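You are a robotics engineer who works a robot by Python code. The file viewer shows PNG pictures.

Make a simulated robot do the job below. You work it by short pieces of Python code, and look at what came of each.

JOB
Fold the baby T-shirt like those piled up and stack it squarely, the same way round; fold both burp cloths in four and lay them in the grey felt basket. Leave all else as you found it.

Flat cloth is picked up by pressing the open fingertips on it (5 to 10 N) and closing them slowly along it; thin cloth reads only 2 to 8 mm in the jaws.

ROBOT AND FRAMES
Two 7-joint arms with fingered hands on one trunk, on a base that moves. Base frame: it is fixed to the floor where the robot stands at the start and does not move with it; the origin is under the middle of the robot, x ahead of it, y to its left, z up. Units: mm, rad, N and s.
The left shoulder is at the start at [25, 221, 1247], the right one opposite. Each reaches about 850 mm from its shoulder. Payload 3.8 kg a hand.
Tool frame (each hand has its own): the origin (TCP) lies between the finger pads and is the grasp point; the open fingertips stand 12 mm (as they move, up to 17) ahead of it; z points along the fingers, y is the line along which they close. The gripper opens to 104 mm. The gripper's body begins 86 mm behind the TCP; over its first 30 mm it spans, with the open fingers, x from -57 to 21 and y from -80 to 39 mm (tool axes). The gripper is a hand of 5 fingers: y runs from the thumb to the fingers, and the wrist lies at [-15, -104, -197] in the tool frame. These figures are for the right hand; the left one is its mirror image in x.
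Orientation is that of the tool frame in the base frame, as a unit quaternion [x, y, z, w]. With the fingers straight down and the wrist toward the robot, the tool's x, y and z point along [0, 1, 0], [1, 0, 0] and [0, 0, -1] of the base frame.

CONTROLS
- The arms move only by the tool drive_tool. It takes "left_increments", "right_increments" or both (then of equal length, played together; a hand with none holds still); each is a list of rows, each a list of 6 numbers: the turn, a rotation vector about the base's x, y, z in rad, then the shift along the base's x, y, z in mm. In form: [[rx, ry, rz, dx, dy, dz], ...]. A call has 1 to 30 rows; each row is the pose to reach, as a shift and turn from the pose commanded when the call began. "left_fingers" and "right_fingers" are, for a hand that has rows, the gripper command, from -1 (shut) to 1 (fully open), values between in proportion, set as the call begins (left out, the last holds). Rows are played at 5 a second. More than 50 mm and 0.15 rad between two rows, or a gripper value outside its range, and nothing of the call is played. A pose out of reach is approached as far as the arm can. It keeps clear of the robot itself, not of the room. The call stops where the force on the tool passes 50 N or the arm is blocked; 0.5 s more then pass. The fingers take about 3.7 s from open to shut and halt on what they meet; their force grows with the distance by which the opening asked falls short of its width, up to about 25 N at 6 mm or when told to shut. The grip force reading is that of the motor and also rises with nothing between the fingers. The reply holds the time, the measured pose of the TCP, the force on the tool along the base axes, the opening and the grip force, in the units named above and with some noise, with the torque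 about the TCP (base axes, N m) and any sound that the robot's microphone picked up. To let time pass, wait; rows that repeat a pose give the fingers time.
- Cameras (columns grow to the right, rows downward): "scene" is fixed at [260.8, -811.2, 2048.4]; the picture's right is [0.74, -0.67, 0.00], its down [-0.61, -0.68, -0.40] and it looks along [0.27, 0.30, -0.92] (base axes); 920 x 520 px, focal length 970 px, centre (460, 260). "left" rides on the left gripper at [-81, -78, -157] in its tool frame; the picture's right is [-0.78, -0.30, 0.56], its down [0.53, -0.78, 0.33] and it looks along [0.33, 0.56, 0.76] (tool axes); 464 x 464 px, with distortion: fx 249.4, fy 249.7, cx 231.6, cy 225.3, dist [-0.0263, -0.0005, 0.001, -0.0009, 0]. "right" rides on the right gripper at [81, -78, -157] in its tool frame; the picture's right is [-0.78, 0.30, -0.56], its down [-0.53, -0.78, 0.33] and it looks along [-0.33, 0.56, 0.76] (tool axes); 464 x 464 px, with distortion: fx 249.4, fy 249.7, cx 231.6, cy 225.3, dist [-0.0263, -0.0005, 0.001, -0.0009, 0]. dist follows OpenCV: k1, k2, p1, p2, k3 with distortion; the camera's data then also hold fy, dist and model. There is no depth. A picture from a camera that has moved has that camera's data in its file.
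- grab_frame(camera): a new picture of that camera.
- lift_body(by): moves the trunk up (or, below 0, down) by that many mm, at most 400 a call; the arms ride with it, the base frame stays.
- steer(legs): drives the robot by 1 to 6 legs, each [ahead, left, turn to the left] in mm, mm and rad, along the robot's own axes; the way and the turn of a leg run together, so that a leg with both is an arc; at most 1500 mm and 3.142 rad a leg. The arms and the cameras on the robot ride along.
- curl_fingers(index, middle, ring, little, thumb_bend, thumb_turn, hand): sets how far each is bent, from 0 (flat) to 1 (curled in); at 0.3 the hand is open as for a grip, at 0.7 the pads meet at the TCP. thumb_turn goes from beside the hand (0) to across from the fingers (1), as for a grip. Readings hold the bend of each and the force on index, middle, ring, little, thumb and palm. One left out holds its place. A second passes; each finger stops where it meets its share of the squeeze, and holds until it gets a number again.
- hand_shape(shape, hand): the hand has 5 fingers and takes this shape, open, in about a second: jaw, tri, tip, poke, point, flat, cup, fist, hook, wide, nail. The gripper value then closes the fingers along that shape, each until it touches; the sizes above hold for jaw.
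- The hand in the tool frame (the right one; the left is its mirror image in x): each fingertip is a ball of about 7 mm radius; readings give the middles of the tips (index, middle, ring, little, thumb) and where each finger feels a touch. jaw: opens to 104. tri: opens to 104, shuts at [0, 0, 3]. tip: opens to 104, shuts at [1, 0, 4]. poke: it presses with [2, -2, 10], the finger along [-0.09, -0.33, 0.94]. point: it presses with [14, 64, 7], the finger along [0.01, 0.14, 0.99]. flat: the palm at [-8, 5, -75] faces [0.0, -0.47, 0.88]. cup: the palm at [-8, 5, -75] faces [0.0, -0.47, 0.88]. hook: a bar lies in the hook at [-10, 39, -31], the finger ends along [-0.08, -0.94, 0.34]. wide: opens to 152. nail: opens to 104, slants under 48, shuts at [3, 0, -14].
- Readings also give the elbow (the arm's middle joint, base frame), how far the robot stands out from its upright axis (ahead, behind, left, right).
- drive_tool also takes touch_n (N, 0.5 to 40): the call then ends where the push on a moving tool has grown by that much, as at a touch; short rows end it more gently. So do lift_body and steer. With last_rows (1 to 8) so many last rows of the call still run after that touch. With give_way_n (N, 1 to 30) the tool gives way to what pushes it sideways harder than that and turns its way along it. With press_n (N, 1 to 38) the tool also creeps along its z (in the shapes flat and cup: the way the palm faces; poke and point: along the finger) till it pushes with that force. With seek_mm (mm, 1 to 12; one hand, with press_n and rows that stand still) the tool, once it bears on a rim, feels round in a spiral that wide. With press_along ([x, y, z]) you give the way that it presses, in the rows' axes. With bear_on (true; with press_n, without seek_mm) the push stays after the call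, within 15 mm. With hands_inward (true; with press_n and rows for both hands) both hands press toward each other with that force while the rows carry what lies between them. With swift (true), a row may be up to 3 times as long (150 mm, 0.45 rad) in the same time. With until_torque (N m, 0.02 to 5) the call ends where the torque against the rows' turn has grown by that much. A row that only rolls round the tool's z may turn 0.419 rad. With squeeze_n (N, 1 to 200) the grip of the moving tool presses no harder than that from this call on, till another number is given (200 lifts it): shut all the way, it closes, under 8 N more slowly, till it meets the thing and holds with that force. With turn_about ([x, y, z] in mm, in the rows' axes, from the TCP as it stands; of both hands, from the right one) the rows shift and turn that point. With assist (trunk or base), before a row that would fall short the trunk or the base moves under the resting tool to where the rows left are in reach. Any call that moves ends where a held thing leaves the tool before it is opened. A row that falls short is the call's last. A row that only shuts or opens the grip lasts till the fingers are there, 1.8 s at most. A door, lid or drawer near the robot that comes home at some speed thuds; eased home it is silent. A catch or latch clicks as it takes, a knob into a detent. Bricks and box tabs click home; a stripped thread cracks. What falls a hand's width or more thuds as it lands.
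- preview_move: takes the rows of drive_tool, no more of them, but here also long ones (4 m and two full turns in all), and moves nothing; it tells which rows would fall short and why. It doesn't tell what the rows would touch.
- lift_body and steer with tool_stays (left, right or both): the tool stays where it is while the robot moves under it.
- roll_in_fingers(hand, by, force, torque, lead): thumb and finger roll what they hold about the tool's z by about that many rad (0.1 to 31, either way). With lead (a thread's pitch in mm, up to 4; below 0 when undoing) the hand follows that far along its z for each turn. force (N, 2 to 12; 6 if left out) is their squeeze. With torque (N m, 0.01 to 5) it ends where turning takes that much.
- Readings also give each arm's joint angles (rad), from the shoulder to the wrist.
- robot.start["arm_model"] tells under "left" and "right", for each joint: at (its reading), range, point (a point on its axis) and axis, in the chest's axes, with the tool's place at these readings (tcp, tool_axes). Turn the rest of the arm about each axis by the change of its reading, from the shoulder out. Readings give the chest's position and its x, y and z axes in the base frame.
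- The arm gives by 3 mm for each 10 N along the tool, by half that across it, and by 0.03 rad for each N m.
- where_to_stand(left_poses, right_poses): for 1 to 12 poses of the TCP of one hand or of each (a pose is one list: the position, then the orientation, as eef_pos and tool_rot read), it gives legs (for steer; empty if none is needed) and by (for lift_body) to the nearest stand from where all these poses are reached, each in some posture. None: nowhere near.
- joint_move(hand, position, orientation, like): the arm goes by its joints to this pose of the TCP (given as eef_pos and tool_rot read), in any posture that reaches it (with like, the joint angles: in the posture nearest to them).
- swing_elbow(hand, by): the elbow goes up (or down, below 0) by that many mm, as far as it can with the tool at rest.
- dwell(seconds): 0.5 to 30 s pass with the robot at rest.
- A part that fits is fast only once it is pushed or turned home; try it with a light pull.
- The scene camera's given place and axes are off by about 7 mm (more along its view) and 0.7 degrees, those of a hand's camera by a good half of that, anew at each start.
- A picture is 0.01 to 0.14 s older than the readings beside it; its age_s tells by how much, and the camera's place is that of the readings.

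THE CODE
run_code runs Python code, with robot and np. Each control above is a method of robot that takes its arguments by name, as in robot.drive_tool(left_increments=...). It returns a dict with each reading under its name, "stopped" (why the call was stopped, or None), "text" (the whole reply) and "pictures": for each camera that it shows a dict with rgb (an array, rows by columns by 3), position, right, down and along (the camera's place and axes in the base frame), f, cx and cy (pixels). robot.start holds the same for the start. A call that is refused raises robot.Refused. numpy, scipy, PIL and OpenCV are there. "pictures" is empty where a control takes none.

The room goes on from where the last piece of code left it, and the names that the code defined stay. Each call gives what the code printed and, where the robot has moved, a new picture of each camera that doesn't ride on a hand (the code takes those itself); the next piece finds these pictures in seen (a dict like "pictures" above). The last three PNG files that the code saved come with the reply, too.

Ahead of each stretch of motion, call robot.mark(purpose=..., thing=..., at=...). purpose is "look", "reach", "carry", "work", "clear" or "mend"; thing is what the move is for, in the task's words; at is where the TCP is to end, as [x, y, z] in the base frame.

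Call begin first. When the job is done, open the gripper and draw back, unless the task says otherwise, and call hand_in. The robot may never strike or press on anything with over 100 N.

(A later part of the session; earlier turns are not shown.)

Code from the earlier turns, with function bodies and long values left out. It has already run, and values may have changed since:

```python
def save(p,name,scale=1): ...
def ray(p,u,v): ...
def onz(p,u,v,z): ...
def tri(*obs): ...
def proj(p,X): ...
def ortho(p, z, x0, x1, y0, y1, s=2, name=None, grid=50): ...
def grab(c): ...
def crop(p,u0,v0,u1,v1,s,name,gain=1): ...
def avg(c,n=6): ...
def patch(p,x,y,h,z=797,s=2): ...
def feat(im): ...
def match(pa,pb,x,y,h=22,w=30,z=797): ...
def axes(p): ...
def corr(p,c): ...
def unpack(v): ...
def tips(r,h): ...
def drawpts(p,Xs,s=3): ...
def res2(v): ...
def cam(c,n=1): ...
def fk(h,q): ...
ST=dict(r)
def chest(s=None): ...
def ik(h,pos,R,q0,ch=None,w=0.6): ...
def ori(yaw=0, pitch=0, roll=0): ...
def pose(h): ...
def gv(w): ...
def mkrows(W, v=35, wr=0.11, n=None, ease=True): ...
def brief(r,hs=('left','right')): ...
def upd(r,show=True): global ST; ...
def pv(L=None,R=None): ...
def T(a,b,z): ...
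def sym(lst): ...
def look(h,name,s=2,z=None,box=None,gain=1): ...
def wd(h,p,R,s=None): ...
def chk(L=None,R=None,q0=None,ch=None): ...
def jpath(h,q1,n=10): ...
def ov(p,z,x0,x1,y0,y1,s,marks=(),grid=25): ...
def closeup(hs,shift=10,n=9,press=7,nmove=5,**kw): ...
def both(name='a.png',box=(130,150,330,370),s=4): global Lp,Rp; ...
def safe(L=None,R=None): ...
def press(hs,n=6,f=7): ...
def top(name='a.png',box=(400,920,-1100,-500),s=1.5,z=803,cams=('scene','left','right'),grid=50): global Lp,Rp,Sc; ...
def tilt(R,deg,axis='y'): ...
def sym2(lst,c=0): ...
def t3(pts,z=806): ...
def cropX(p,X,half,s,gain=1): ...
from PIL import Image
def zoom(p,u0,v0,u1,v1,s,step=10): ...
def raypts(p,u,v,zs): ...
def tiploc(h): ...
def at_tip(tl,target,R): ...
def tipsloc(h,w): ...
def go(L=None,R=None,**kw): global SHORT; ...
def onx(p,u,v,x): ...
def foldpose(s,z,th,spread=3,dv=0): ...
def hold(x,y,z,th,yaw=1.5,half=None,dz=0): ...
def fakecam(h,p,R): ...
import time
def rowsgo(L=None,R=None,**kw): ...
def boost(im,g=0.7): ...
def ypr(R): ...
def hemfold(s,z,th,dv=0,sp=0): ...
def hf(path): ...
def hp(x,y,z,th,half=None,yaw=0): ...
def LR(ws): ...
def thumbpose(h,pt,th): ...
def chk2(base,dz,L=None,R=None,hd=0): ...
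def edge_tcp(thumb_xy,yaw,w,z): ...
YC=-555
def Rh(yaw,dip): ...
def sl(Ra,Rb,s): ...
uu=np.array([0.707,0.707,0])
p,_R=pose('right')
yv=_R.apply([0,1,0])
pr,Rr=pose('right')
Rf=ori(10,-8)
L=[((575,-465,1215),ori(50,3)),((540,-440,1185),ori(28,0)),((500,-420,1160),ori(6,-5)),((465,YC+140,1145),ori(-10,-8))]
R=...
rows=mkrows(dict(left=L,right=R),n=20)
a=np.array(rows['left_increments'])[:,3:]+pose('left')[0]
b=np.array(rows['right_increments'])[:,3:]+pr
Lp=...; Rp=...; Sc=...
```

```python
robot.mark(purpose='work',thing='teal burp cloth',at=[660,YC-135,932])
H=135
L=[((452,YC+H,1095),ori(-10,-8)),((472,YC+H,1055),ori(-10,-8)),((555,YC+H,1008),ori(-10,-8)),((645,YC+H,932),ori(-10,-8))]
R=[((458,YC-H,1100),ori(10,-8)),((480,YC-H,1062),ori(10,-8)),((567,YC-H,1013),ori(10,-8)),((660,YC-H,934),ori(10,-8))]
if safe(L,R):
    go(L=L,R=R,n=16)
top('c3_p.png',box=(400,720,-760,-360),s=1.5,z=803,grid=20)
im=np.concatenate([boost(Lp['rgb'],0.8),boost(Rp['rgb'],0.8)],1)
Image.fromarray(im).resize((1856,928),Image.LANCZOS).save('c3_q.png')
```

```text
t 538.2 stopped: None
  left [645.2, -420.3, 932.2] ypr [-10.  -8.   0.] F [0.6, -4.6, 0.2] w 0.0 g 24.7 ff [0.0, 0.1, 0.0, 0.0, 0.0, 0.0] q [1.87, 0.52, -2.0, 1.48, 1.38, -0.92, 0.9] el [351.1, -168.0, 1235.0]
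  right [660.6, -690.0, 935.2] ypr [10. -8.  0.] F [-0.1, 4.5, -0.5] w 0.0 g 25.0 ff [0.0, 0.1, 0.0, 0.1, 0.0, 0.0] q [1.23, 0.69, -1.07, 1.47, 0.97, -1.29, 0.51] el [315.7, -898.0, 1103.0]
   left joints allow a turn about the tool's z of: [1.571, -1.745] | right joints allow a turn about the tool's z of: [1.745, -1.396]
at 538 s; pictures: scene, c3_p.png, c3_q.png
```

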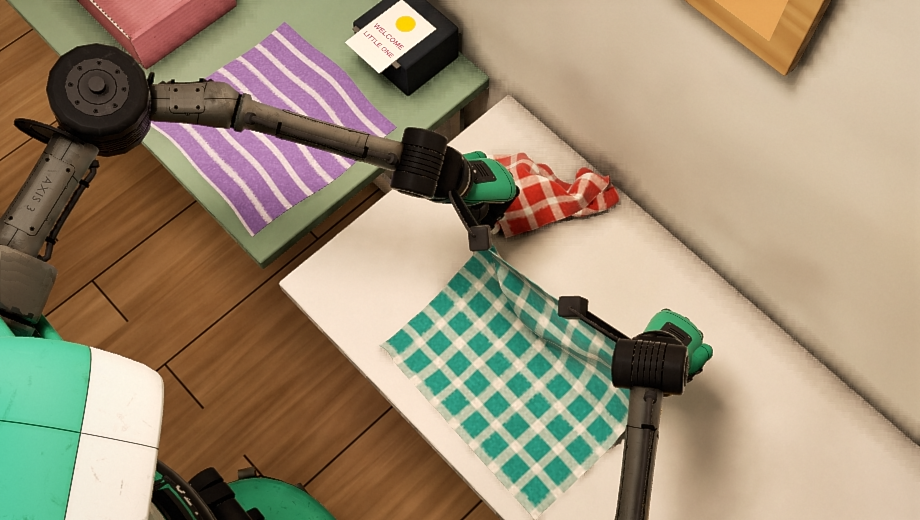

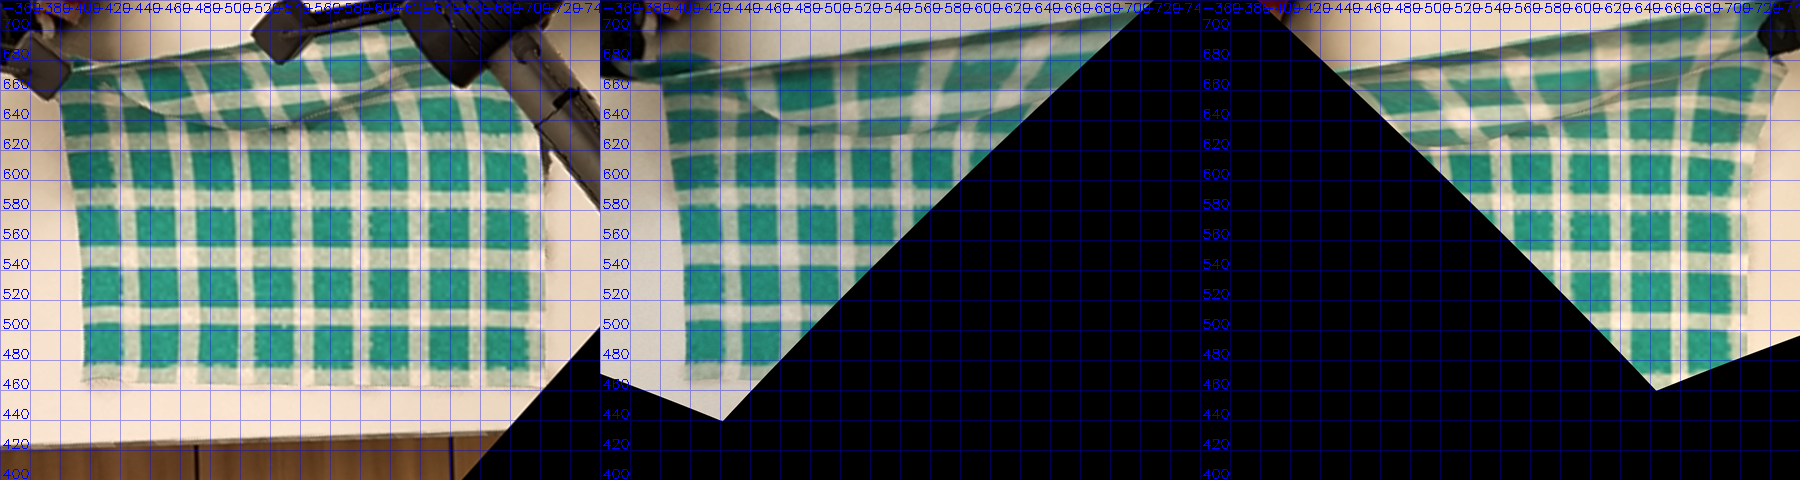

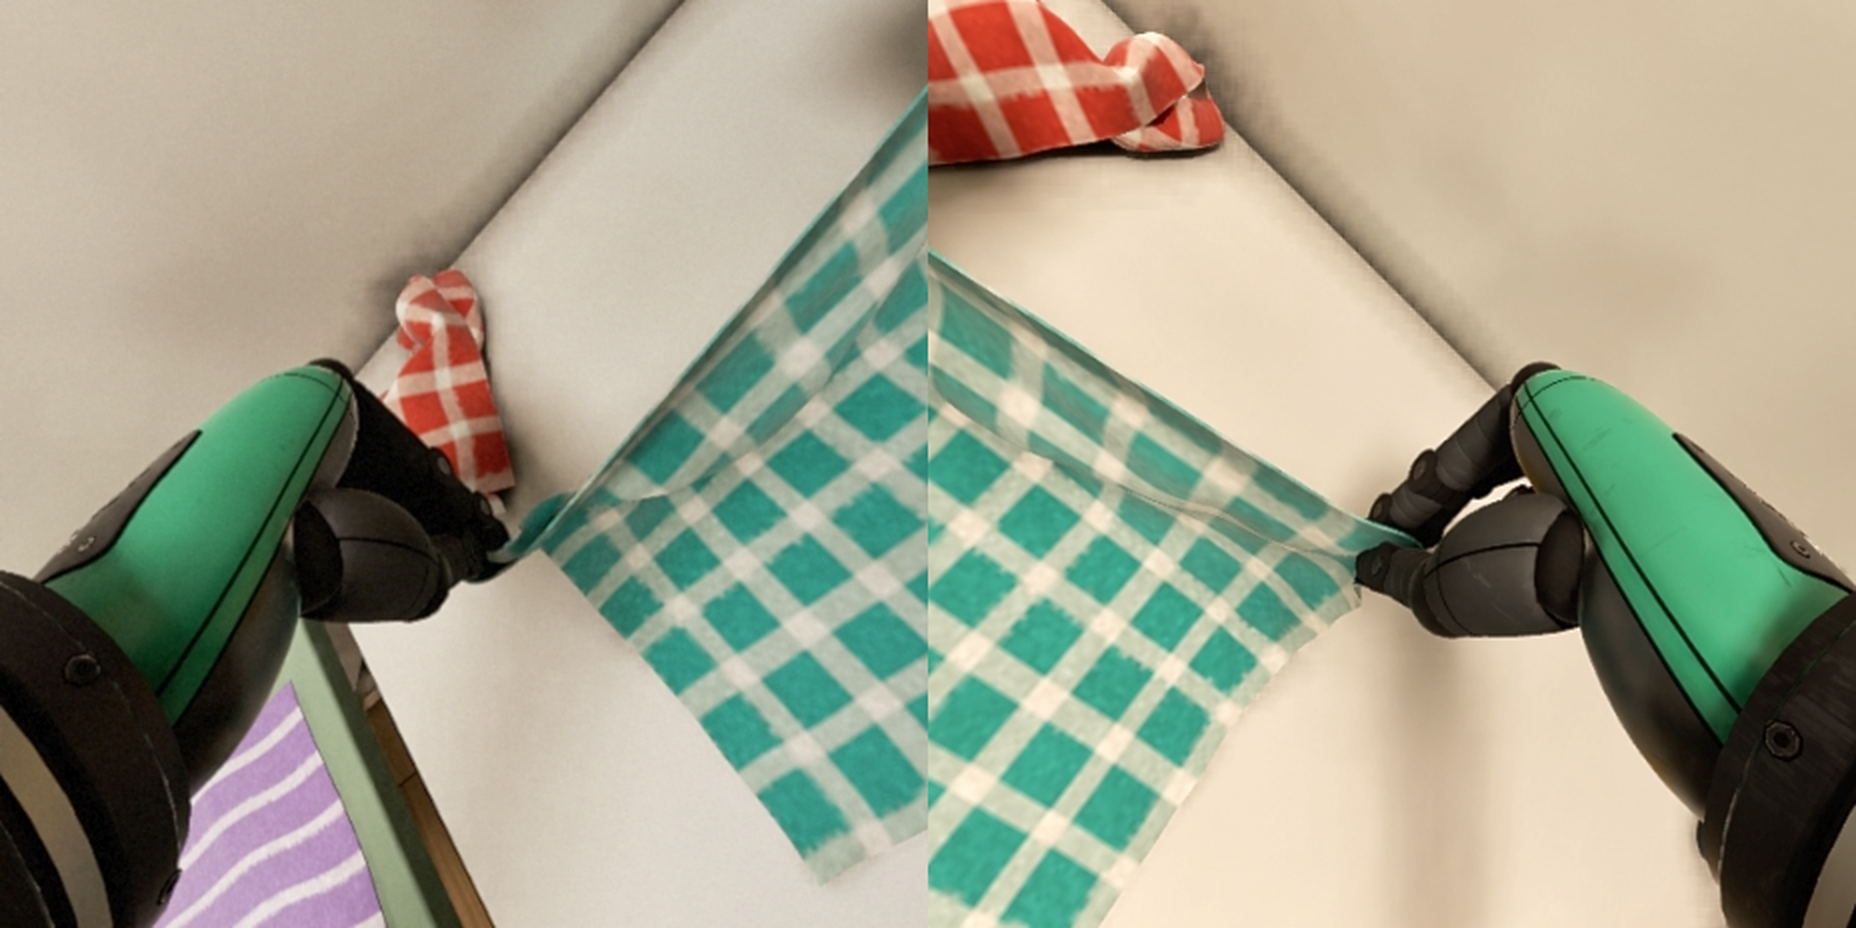

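```python
Lp,Rp=cam('left',8),cam('right',8)
a=zoom(dict(Lp,rgb=boost(Lp['rgb'],0.45)),160,210,300,320,7); b=zoom(dict(Rp,rgb=boost(Rp['rgb'],0.5)),170,210,310,320,7)
Image.fromarray(np.hstack([a,b])).save('c3_r.png')
Image.fromarray(ortho(Sc,803,420,720,-760,-380,3,None,20)).save('c3_s.png')
print(tiploc('left').round(1),[np.round(proj(Lp,t)) for t in tips(ST,'left')])
```

```text
[[ -5.5   0.    2.7]
 [ 14.1   6.8   4.7]
 [ 28.8  -0.9   0.3]
 [ 42.1   2.4 -11.6]
 [  4.   -1.   -0. ]] [array([245., 266.]), array([224., 271.]), array([209., 287.]), array([186., 289.]), array([233., 273.])]
at 538 s; pictures: c3_r.png, c3_s.png
```

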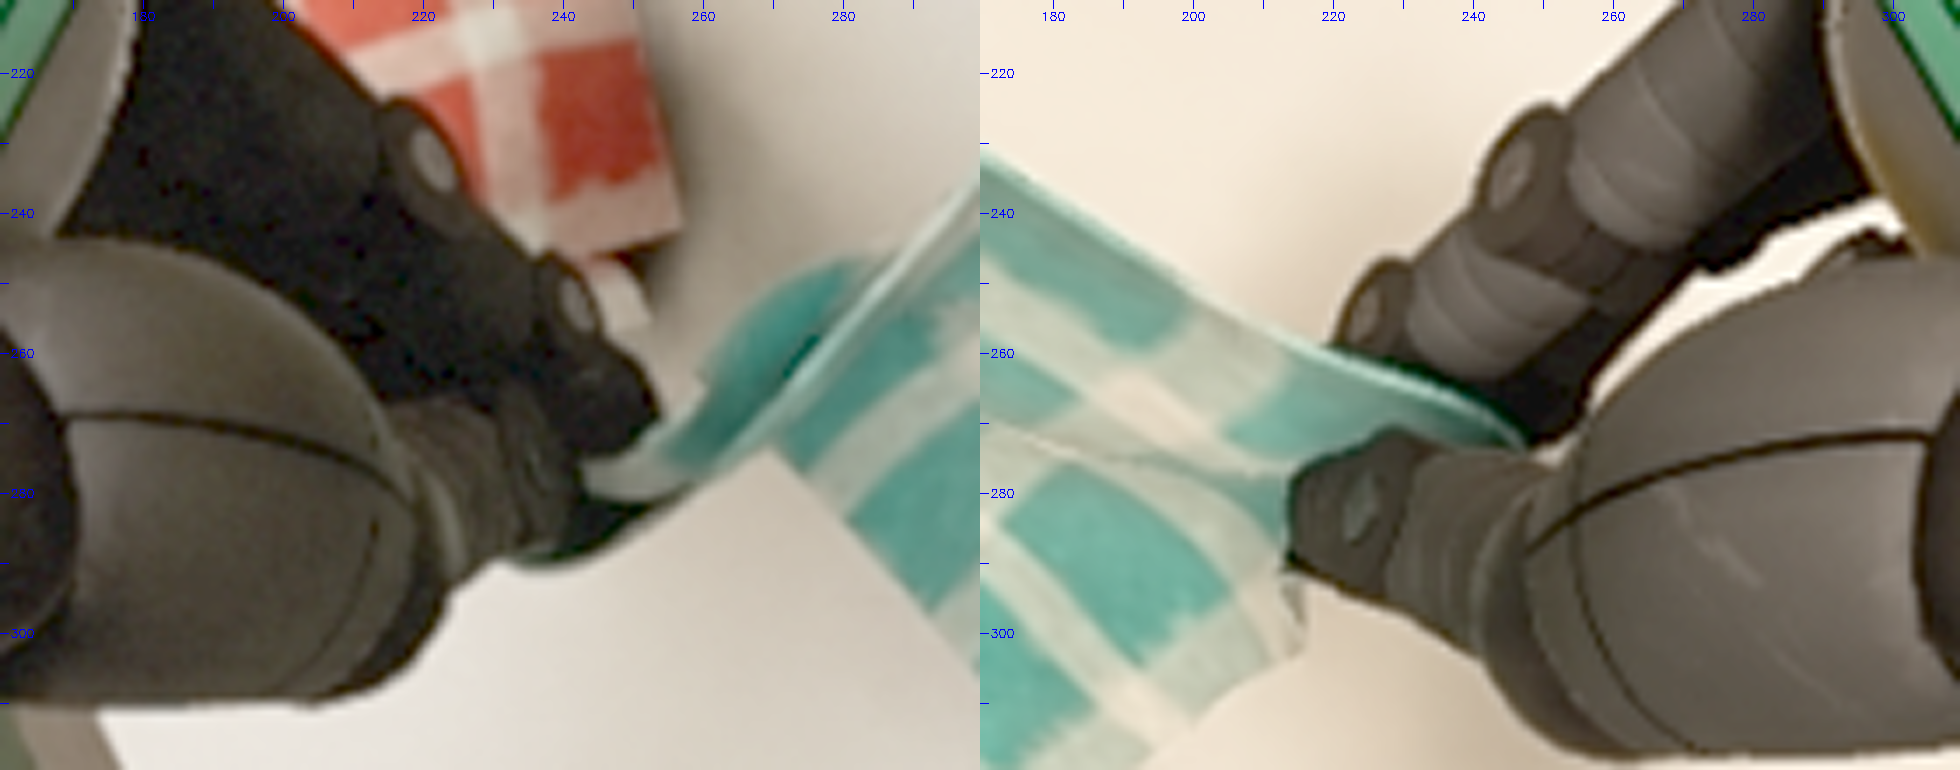

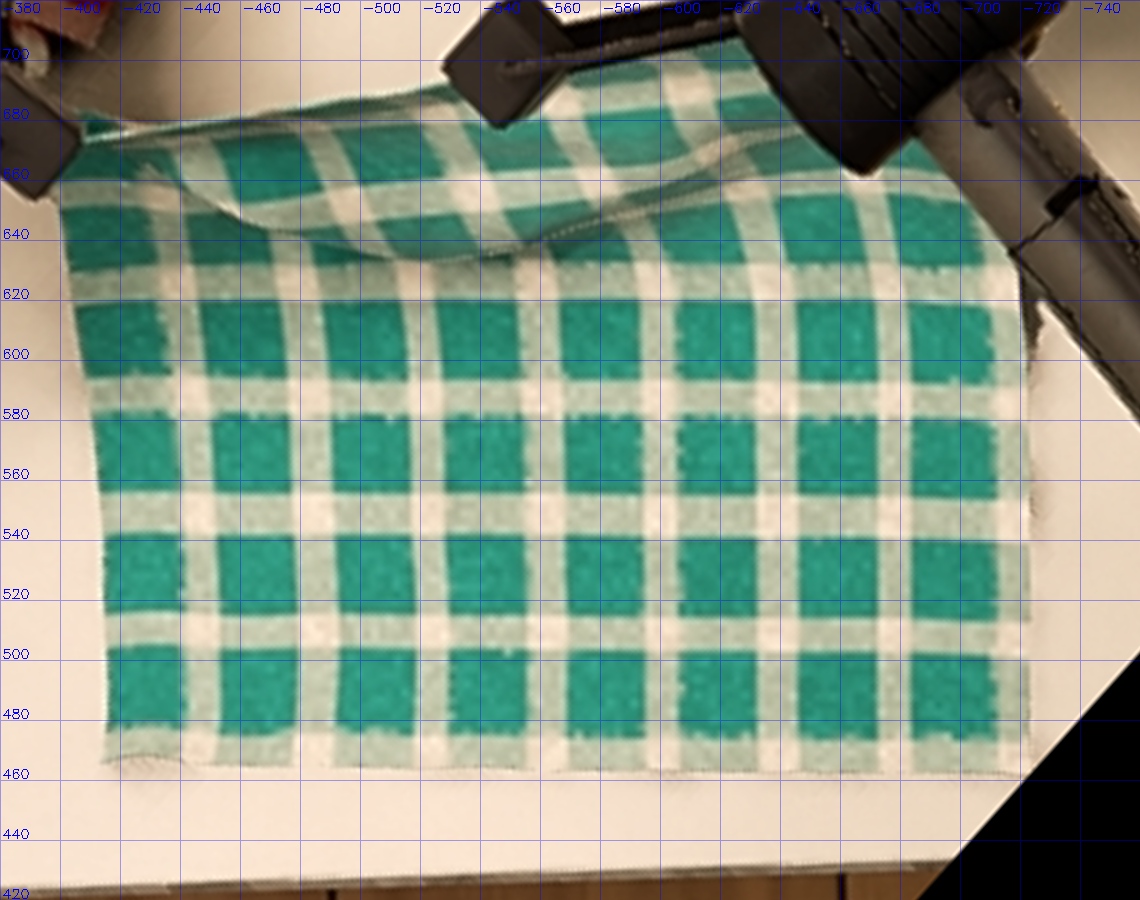

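```python
robot.mark(purpose='work',thing='teal burp cloth',at=[487,-701,823])
yl,yr=-435,-701
L=[((608,-426,922),ori(-10,-2)),((552,-432,893),ori(-10,6)),((513,yl,855),ori(-10,12)),((497,yl,823),ori(-10,14))]
R=[((612,-692,930),ori(10,-2)),((548,-698,900),ori(10,8)),((504,yr,858),ori(10,18)),((486,yr,823),ori(10,22))]
if safe(L,R):
    go(L=L,R=R,n=14)
print(tips(ST,'left').round(),tips(ST,'right').round())
top('c3_t.png',box=(420,680,-760,-380),s=1.7,z=806,grid=20)
im=np.concatenate([boost(Lp['rgb'],0.8),boost(Rp['rgb'],0.8)],1)
Image.fromarray(im).resize((1856,928),Image.LANCZOS).save('c3_u.png')
```

```text
t 541.6 stopped: None
  left [495.5, -434.1, 822.9] ypr [-10.  14.   0.] F [0.6, -2.4, -0.7] w 0.0 g 24.6 ff [0.1, 0.0, 0.0, 0.0, 0.0, 0.0] q [1.6, 0.73, -2.19, 2.15, 0.12, -1.12, 1.88] el [320.0, -115.1, 1161.1]
  right [488.2, -703.4, 823.1] ypr [10. 22. -0.] F [0.1, 1.4, 0.8] w 0.0 g 24.9 ff [0.0, 0.1, 0.0, 0.0, 0.1, 0.0] q [0.51, 1.24, -1.16, 2.24, -0.27, -0.83, 1.5] el [150.9, -1001.0, 1086.2]
   left joints allow a turn about the tool's z of: [6.109, -1.745] | right joints allow a turn about the tool's z of: [2.269, -0.698]
[[ 494. -440.  820.]
 [ 504. -424.  819.]
 [ 500. -406.  822.]
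 [ 502. -393.  835.]
 [ 496. -430.  821.]] [[ 491. -697.  821.]
 [ 491. -711.  819.]
 [ 493. -731.  823.]
 [ 493. -746.  835.]
 [ 483. -703.  818.]]
at 542 s; pictures: scene, c3_t.png, c3_u.png
```

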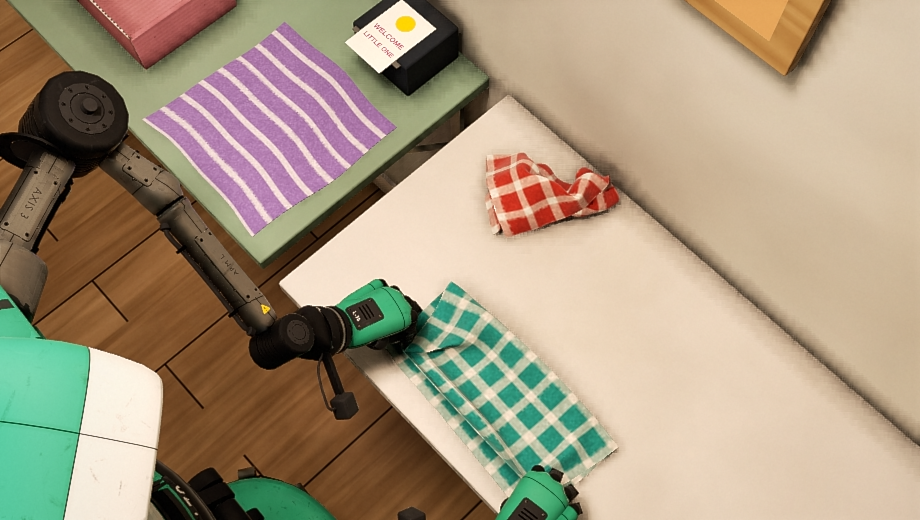

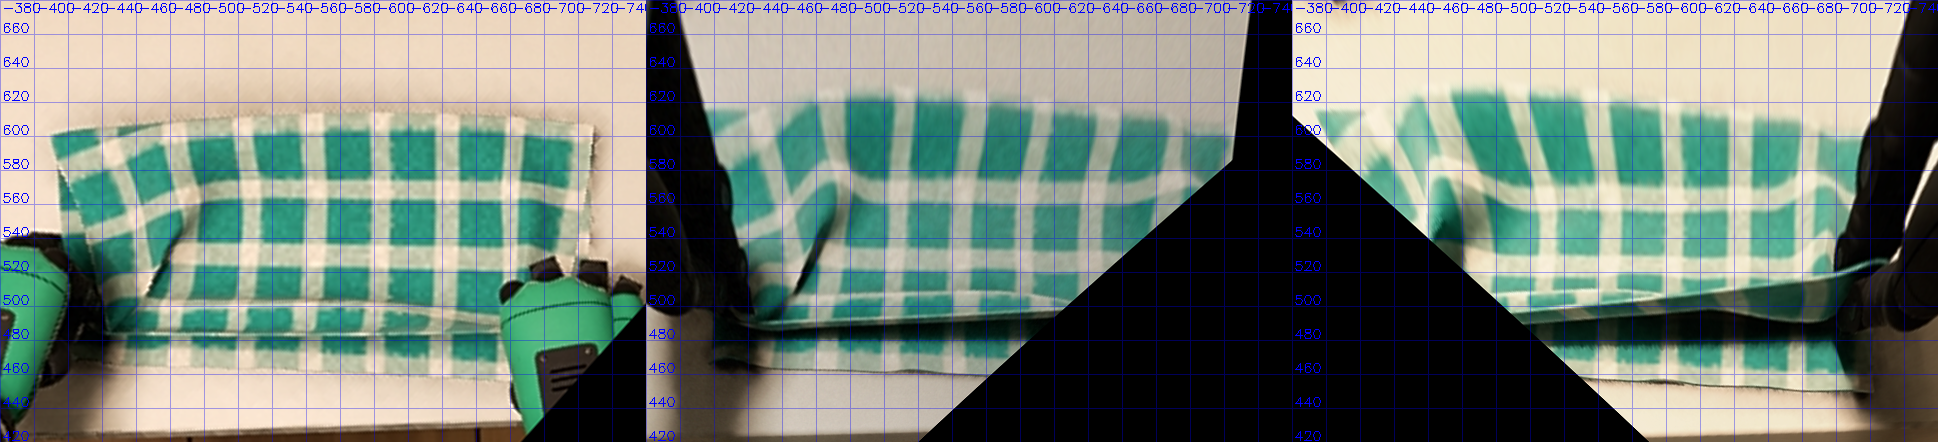

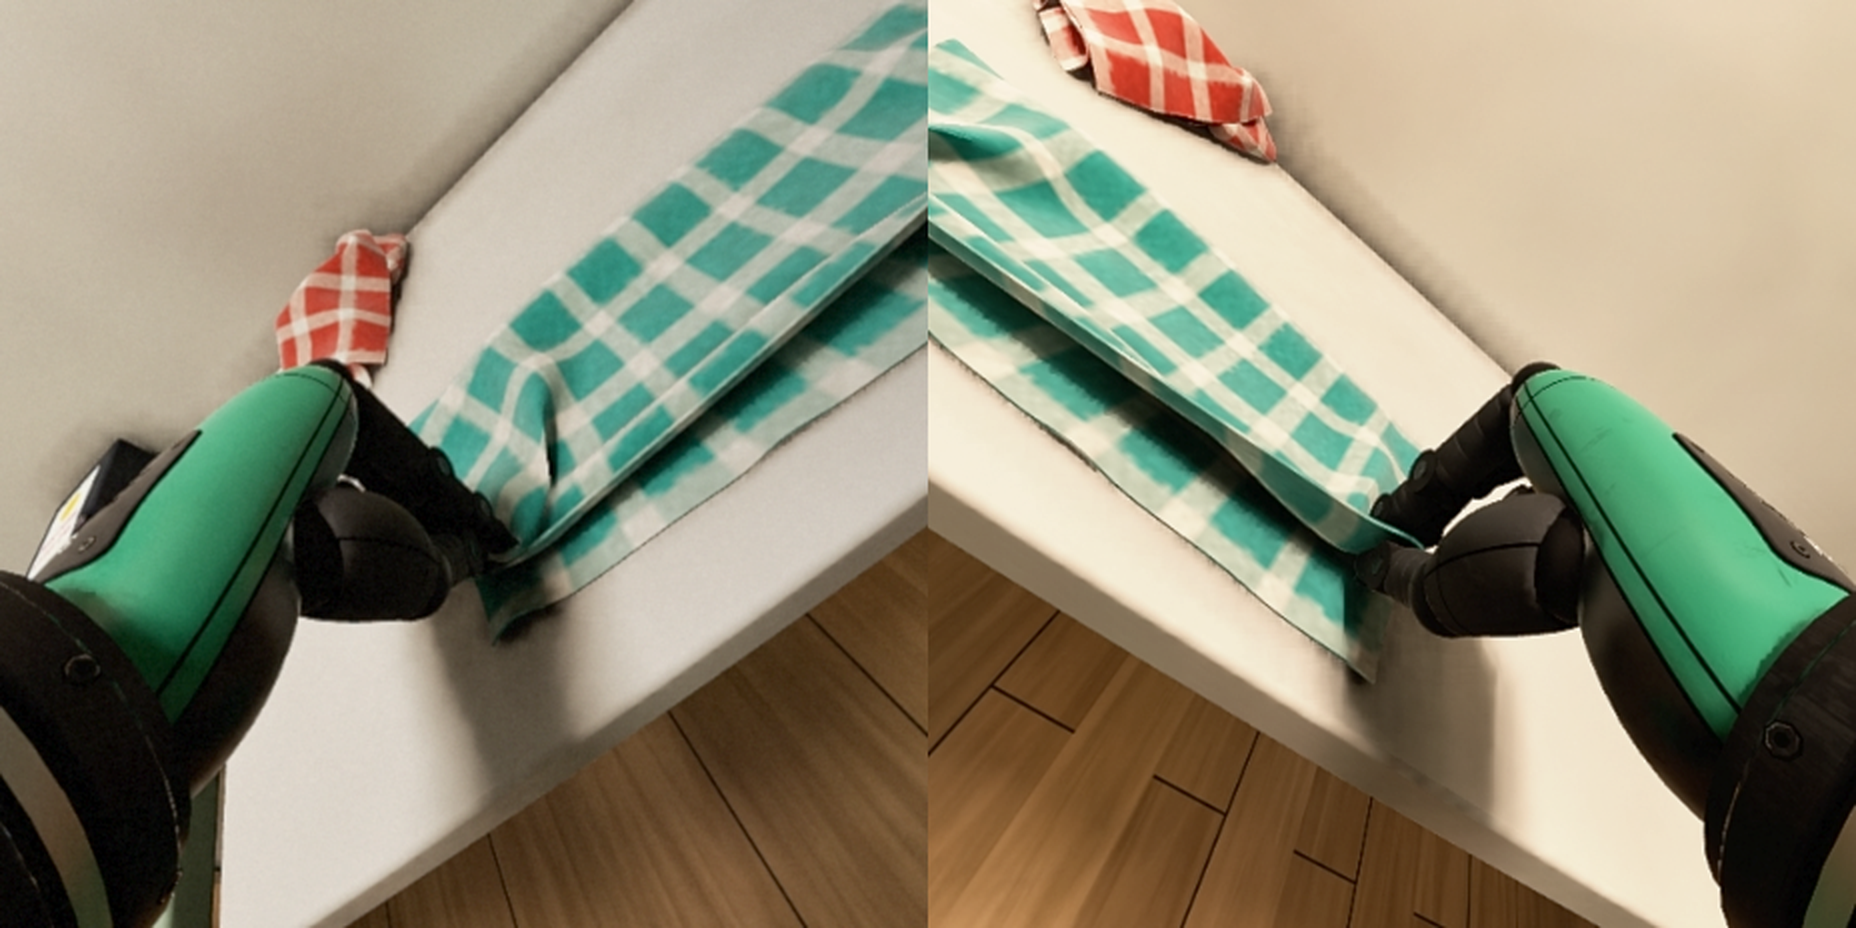

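```python
pl,Rl=pose('left');pr,Rr=pose('right')
go(L=[((494,-432,821),None)],R=[((477,-701,822),None)],n=3,show=False)
robot.mark(purpose='clear',thing='teal burp cloth',at=[455,-706,850])
L=[((493,-431,823),None),((488,-428,830),None),((478,-424,852),None)]
R=[((476,-701,825),None),((468,-703,833),None),((455,-706,852),None)]
go(L=L,R=R,n=9,lw=30,rw=30)
top('c3_v.png',box=(420,680,-760,-380),s=1.7,z=806,grid=20)
im=np.concatenate([boost(Lp['rgb'],0.8),boost(Rp['rgb'],0.8)],1)
Image.fromarray(im).resize((1856,928),Image.LANCZOS).save('c3_w.png')
```

```text
t 545.2 stopped: None
  left [478.9, -422.8, 850.9] ypr [-10.  14.   0.] F [0.6, 0.4, -0.7] w 30.9 g 0.1 ff [0.0, 0.0, 0.1, 0.1, 0.1, 0.0] q [1.68, 0.81, -2.21, 2.28, 0.14, -1.16, 1.85] el [307.2, -96.0, 1176.9]
  right [453.4, -706.5, 851.4] ypr [10. 22. -0.] F [-0.2, -1.1, 1.0] w 30.4 g 0.1 ff [0.0, 0.0, 0.0, 0.0, 0.1, 0.0] q [0.47, 1.37, -1.14, 2.41, -0.29, -0.88, 1.55] el [133.8, -1014.0, 1117.0]
   left joints allow a turn about the tool's z of: [1.047, -1.571] | right joints allow a turn about the tool's z of: [1.92, -0.524]
at 545 s; pictures: scene, c3_v.png, c3_w.png
```

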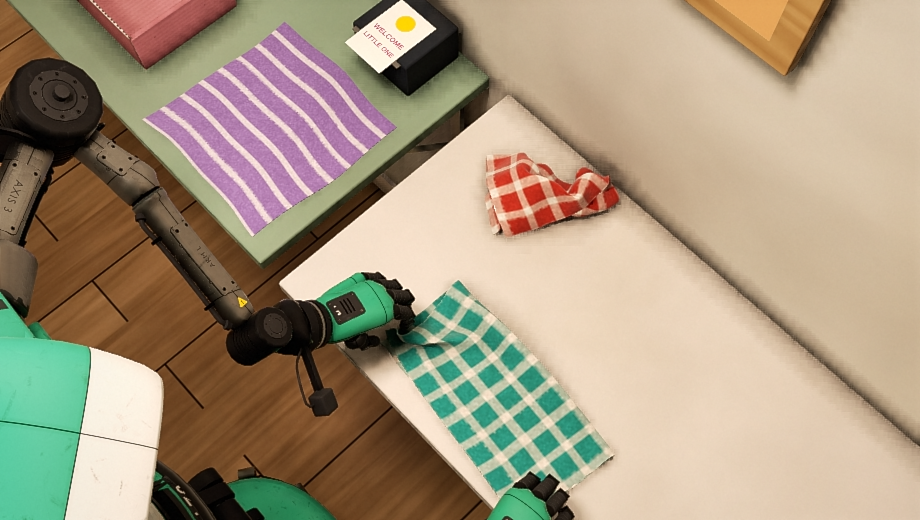

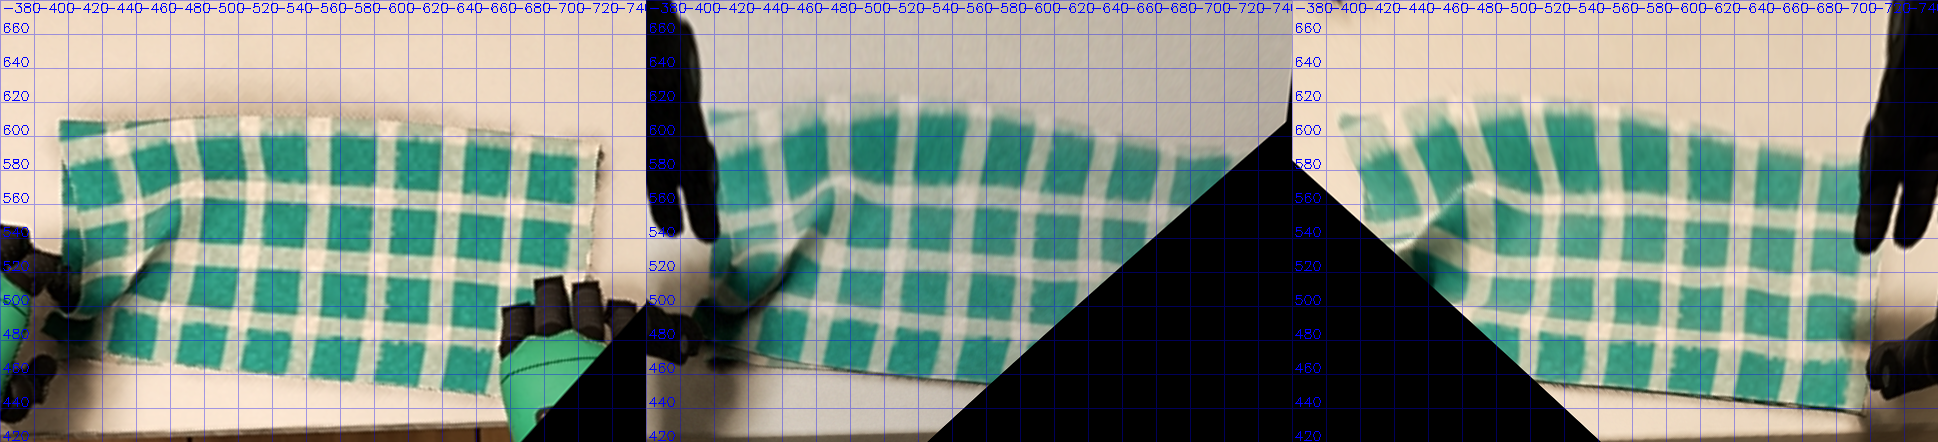

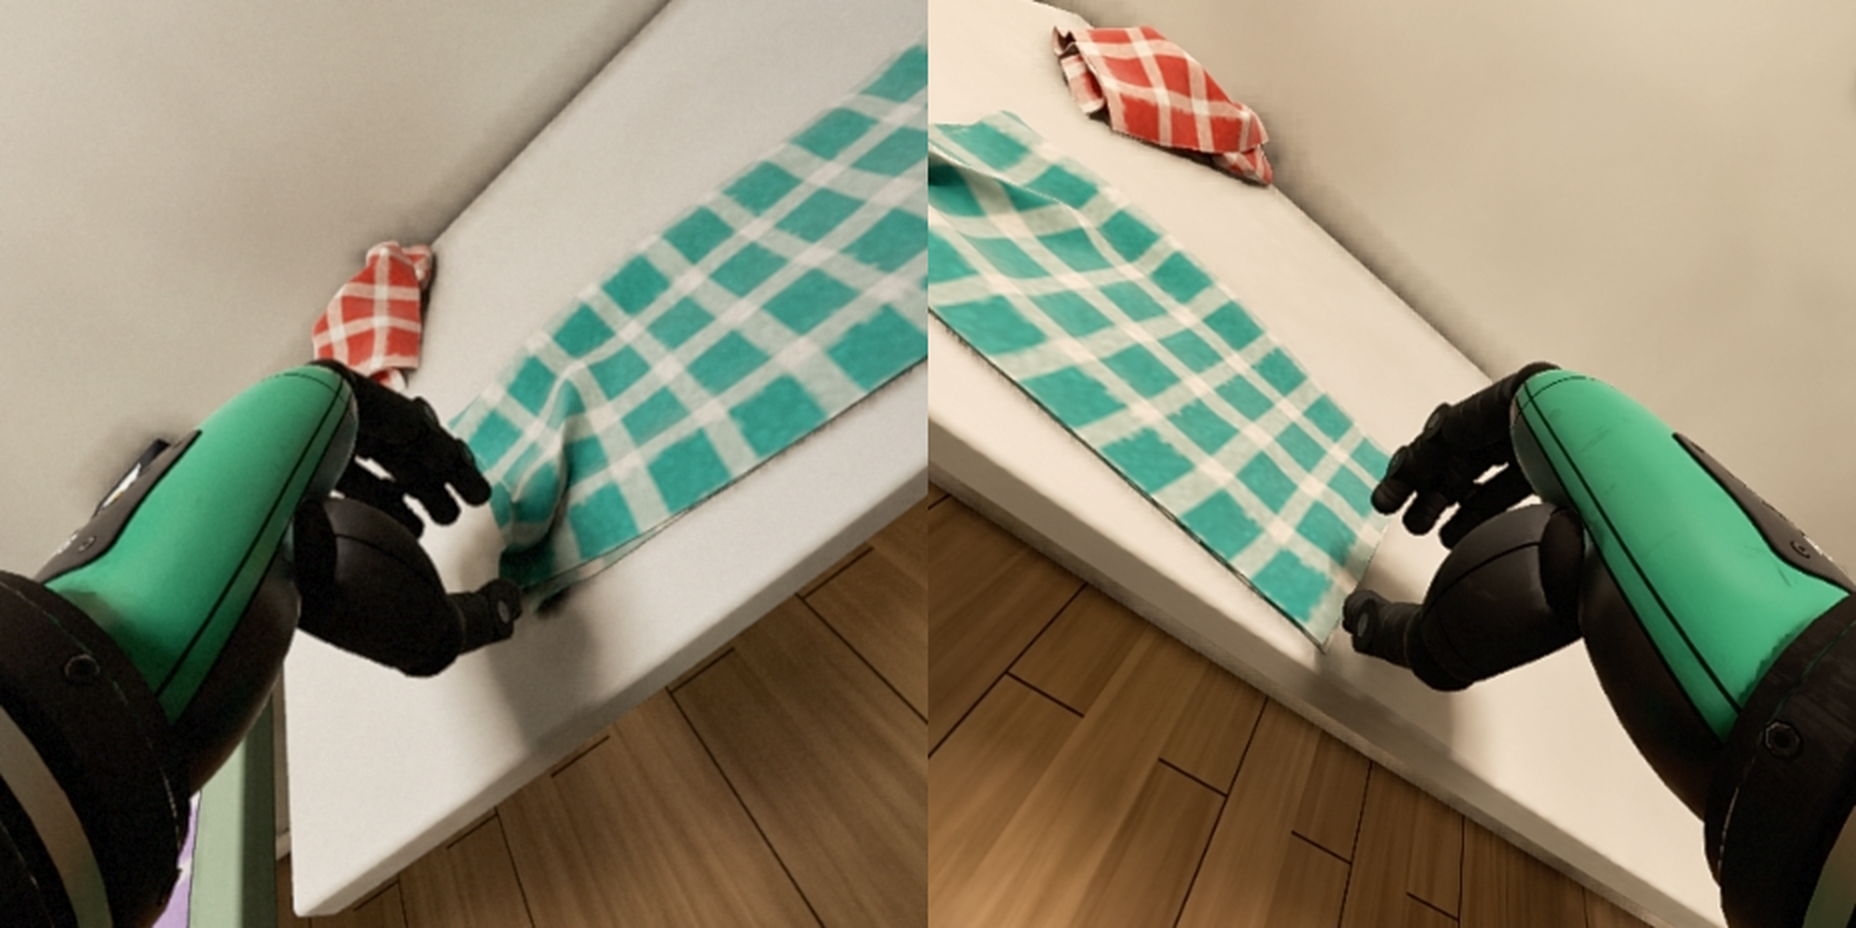

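```python
Sc,Lp,Rp=cam('scene',4),cam('left',6),cam('right',4)
a=zoom(dict(Lp,rgb=boost(Lp['rgb'],0.55)),210,160,360,320,6); b=zoom(dict(Sc,rgb=boost(Sc['rgb'],0.6)),360,260,510,420,6)
Image.fromarray(np.hstack([a,b])).save('c3_x.png')
Image.fromarray(zoom(dict(Rp,rgb=boost(Rp['rgb'],0.8)),0,40,150,170,6)).save('c3_y.png')
```

```text
at 545 s; pictures: c3_x.png, c3_y.png
```

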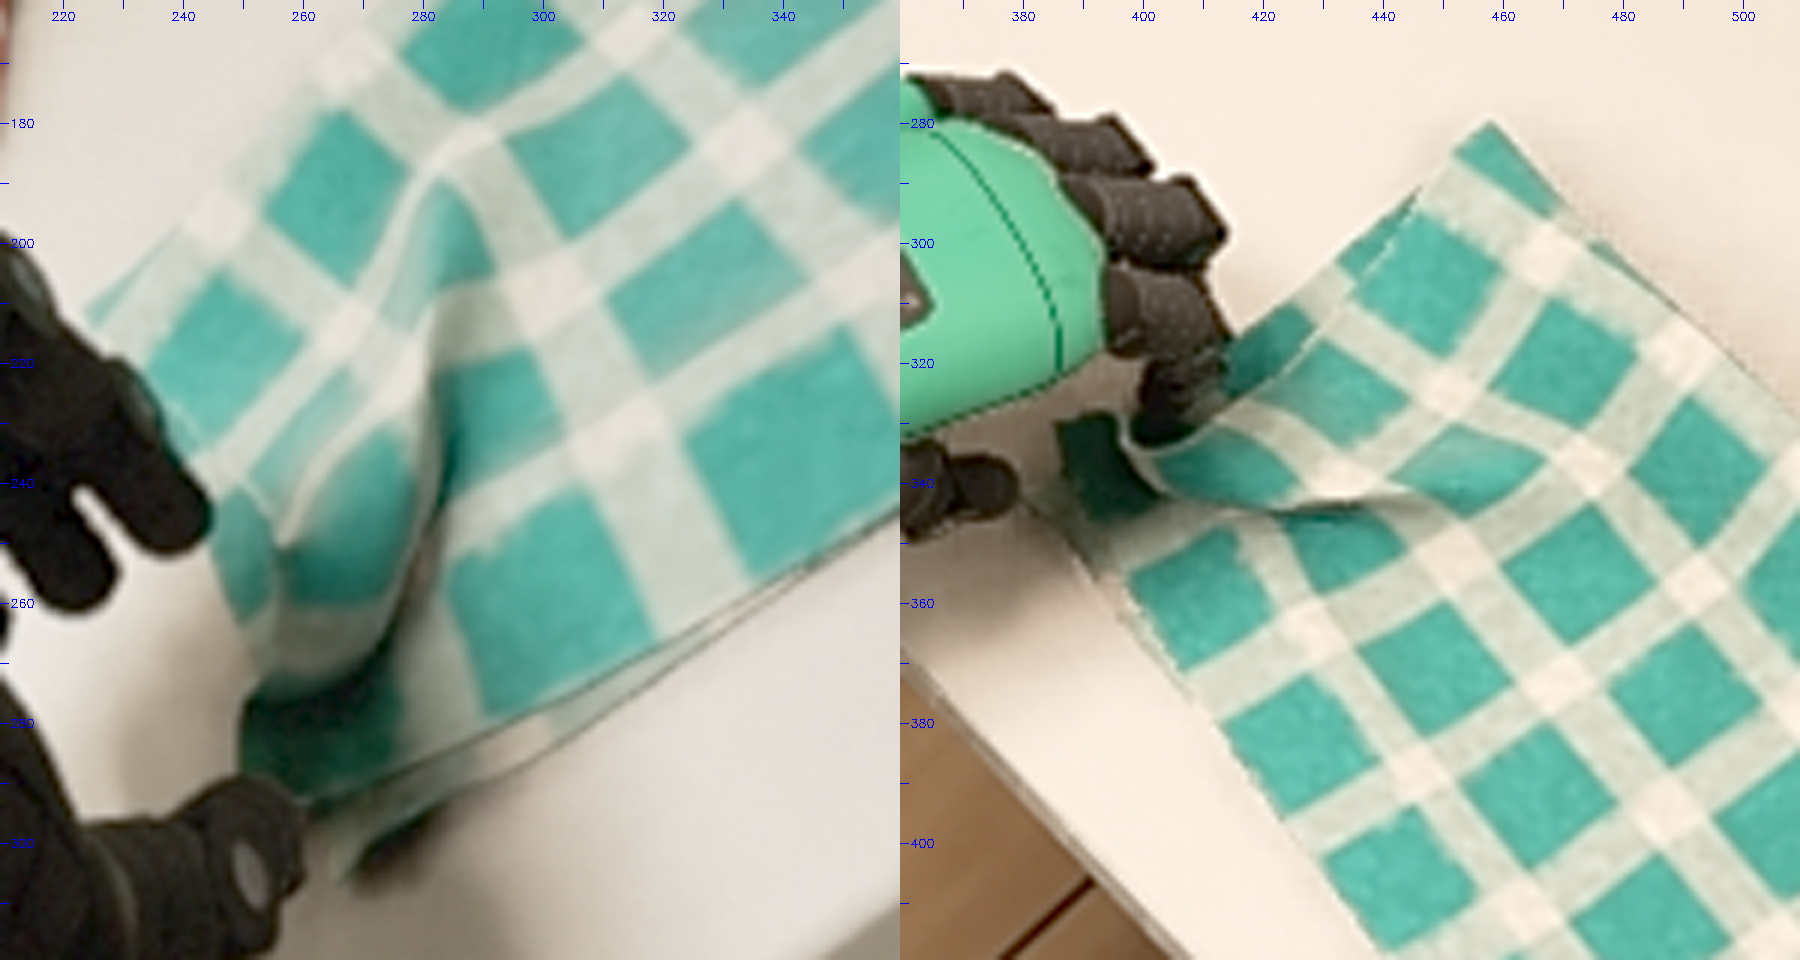

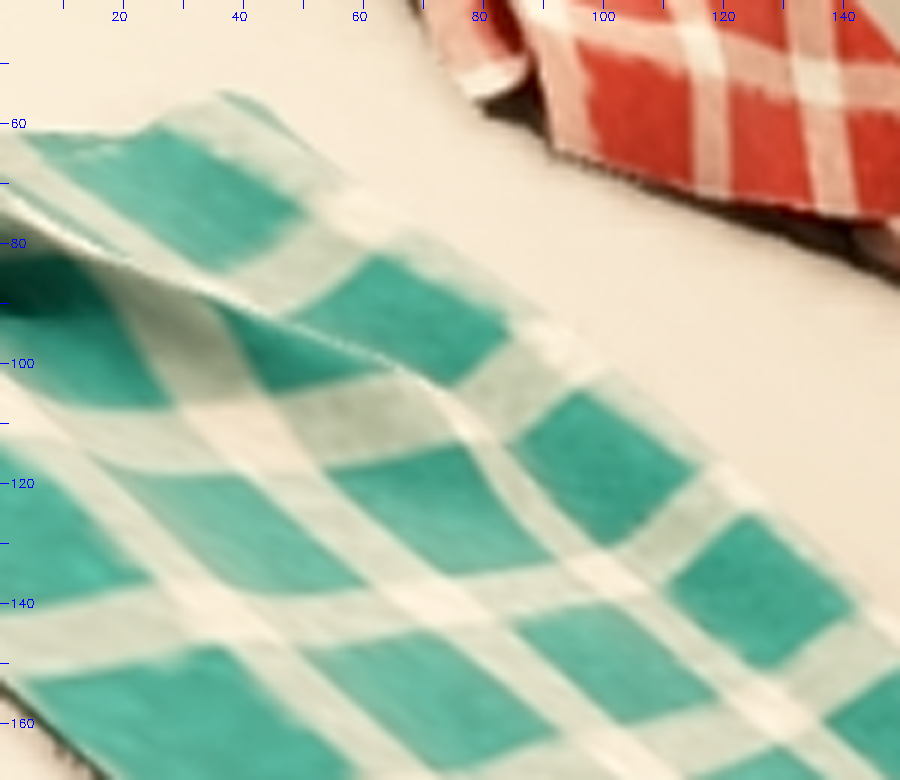

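```python
t0=edge_tcp((475,-456),10,66,821)
robot.mark(purpose='work',thing='teal burp cloth',at=t0.round().tolist())
L=[(t0+[-6,6,32],ori(4,6)),(t0,ori(10,2))]
if safe(L): go(L=L,n=8,lw=66)
press(['left'],4,3)
yv=np.array([np.cos(np.radians(10)),np.sin(np.radians(10)),0])
upd(robot.drive_tool(left_increments=[[0,0,0,*(yv*13*min(1,(i+1)/5)).round(2)] for i in range(7)],left_fingers=gv(92),press_n=3))
print(tips(ST,'left').round())
top('c3_z.png',box=(420,680,-760,-380),s=1.7,z=806,grid=20)
im=np.concatenate([boost(Lp['rgb'],0.8),boost(Rp['rgb'],0.8)],1)
Image.fromarray(im).resize((1856,928),Image.LANCZOS).save('c4_a.png')
```

```text
t 547.2 stopped: None
  left [515.1, -448.8, 821.7] ypr [10.  2.  0.] F [0.4, 0.2, -0.3] w 65.5 g 0.0 ff [0.0, 0.1, 0.0, 0.0, 0.1, 0.0] q [1.58, 0.55, -2.03, 1.96, 0.59, -1.3, 1.91] el [349.0, -162.1, 1157.9]
  right [453.5, -706.4, 851.3] ypr [10. 22. -0.] F [0.0, -1.7, 0.8] w 30.4 g 0.1 ff [0.0, 0.0, 0.1, 0.0, 0.1, 0.0] q [0.47, 1.37, -1.14, 2.41, -0.29, -0.88, 1.55] el [133.8, -1014.0, 1117.0]
   left joints allow a turn about the tool's z of: [1.222, -1.571]
t 548.2 stopped: None
  left [515.4, -448.6, 816.3] ypr [10.  2.  0.] F [0.2, 0.3, 1.5] w 65.5 g 0.1 ff [0.0, 0.1, 0.0, 0.0, 0.0, 0.1] q [1.57, 0.54, -2.03, 1.95, 0.58, -1.29, 1.91] el [348.9, -163.1, 1155.1]
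  right [453.3, -706.4, 851.5] ypr [10. 22. -0.] F [-0.1, -1.6, 0.8] w 30.4 g 0.0 ff [0.0, 0.1, 0.1, 0.0, 0.0, 0.0] q [0.47, 1.37, -1.14, 2.41, -0.29, -0.88, 1.55] el [133.8, -1014.0, 1117.0]
   left joints allow a turn about the tool's z of: [1.222, -1.571]
t 550.1 stopped: None
  left [528.3, -446.7, 815.7] ypr [10.  2.  0.] F [0.3, 0.3, -0.5] w 92.8 g 0.0 ff [0.0, 0.0, 0.0, 0.1, 0.0, 0.0] q [1.57, 0.54, -2.02, 1.91, 0.59, -1.26, 1.88] el [348.9, -163.1, 1155.1]
  right [453.7, -706.3, 851.2] ypr [10. 22. -0.] F [0.3, -1.3, 1.2] w 30.4 g 0.0 ff [0.0, 0.1, 0.1, 0.0, 0.0, 0.1] q [0.47, 1.37, -1.14, 2.41, -0.29, -0.88, 1.55] el [133.8, -1014.0, 1117.0]
   left joints allow a turn about the tool's z of: [1.222, -1.745]
[[ 582. -443.  813.]
 [ 579. -427.  814.]
 [ 576. -410.  818.]
 [ 572. -395.  834.]
 [ 467. -458.  812.]]
at 551 s; pictures: scene, c3_z.png, c4_a.png
```

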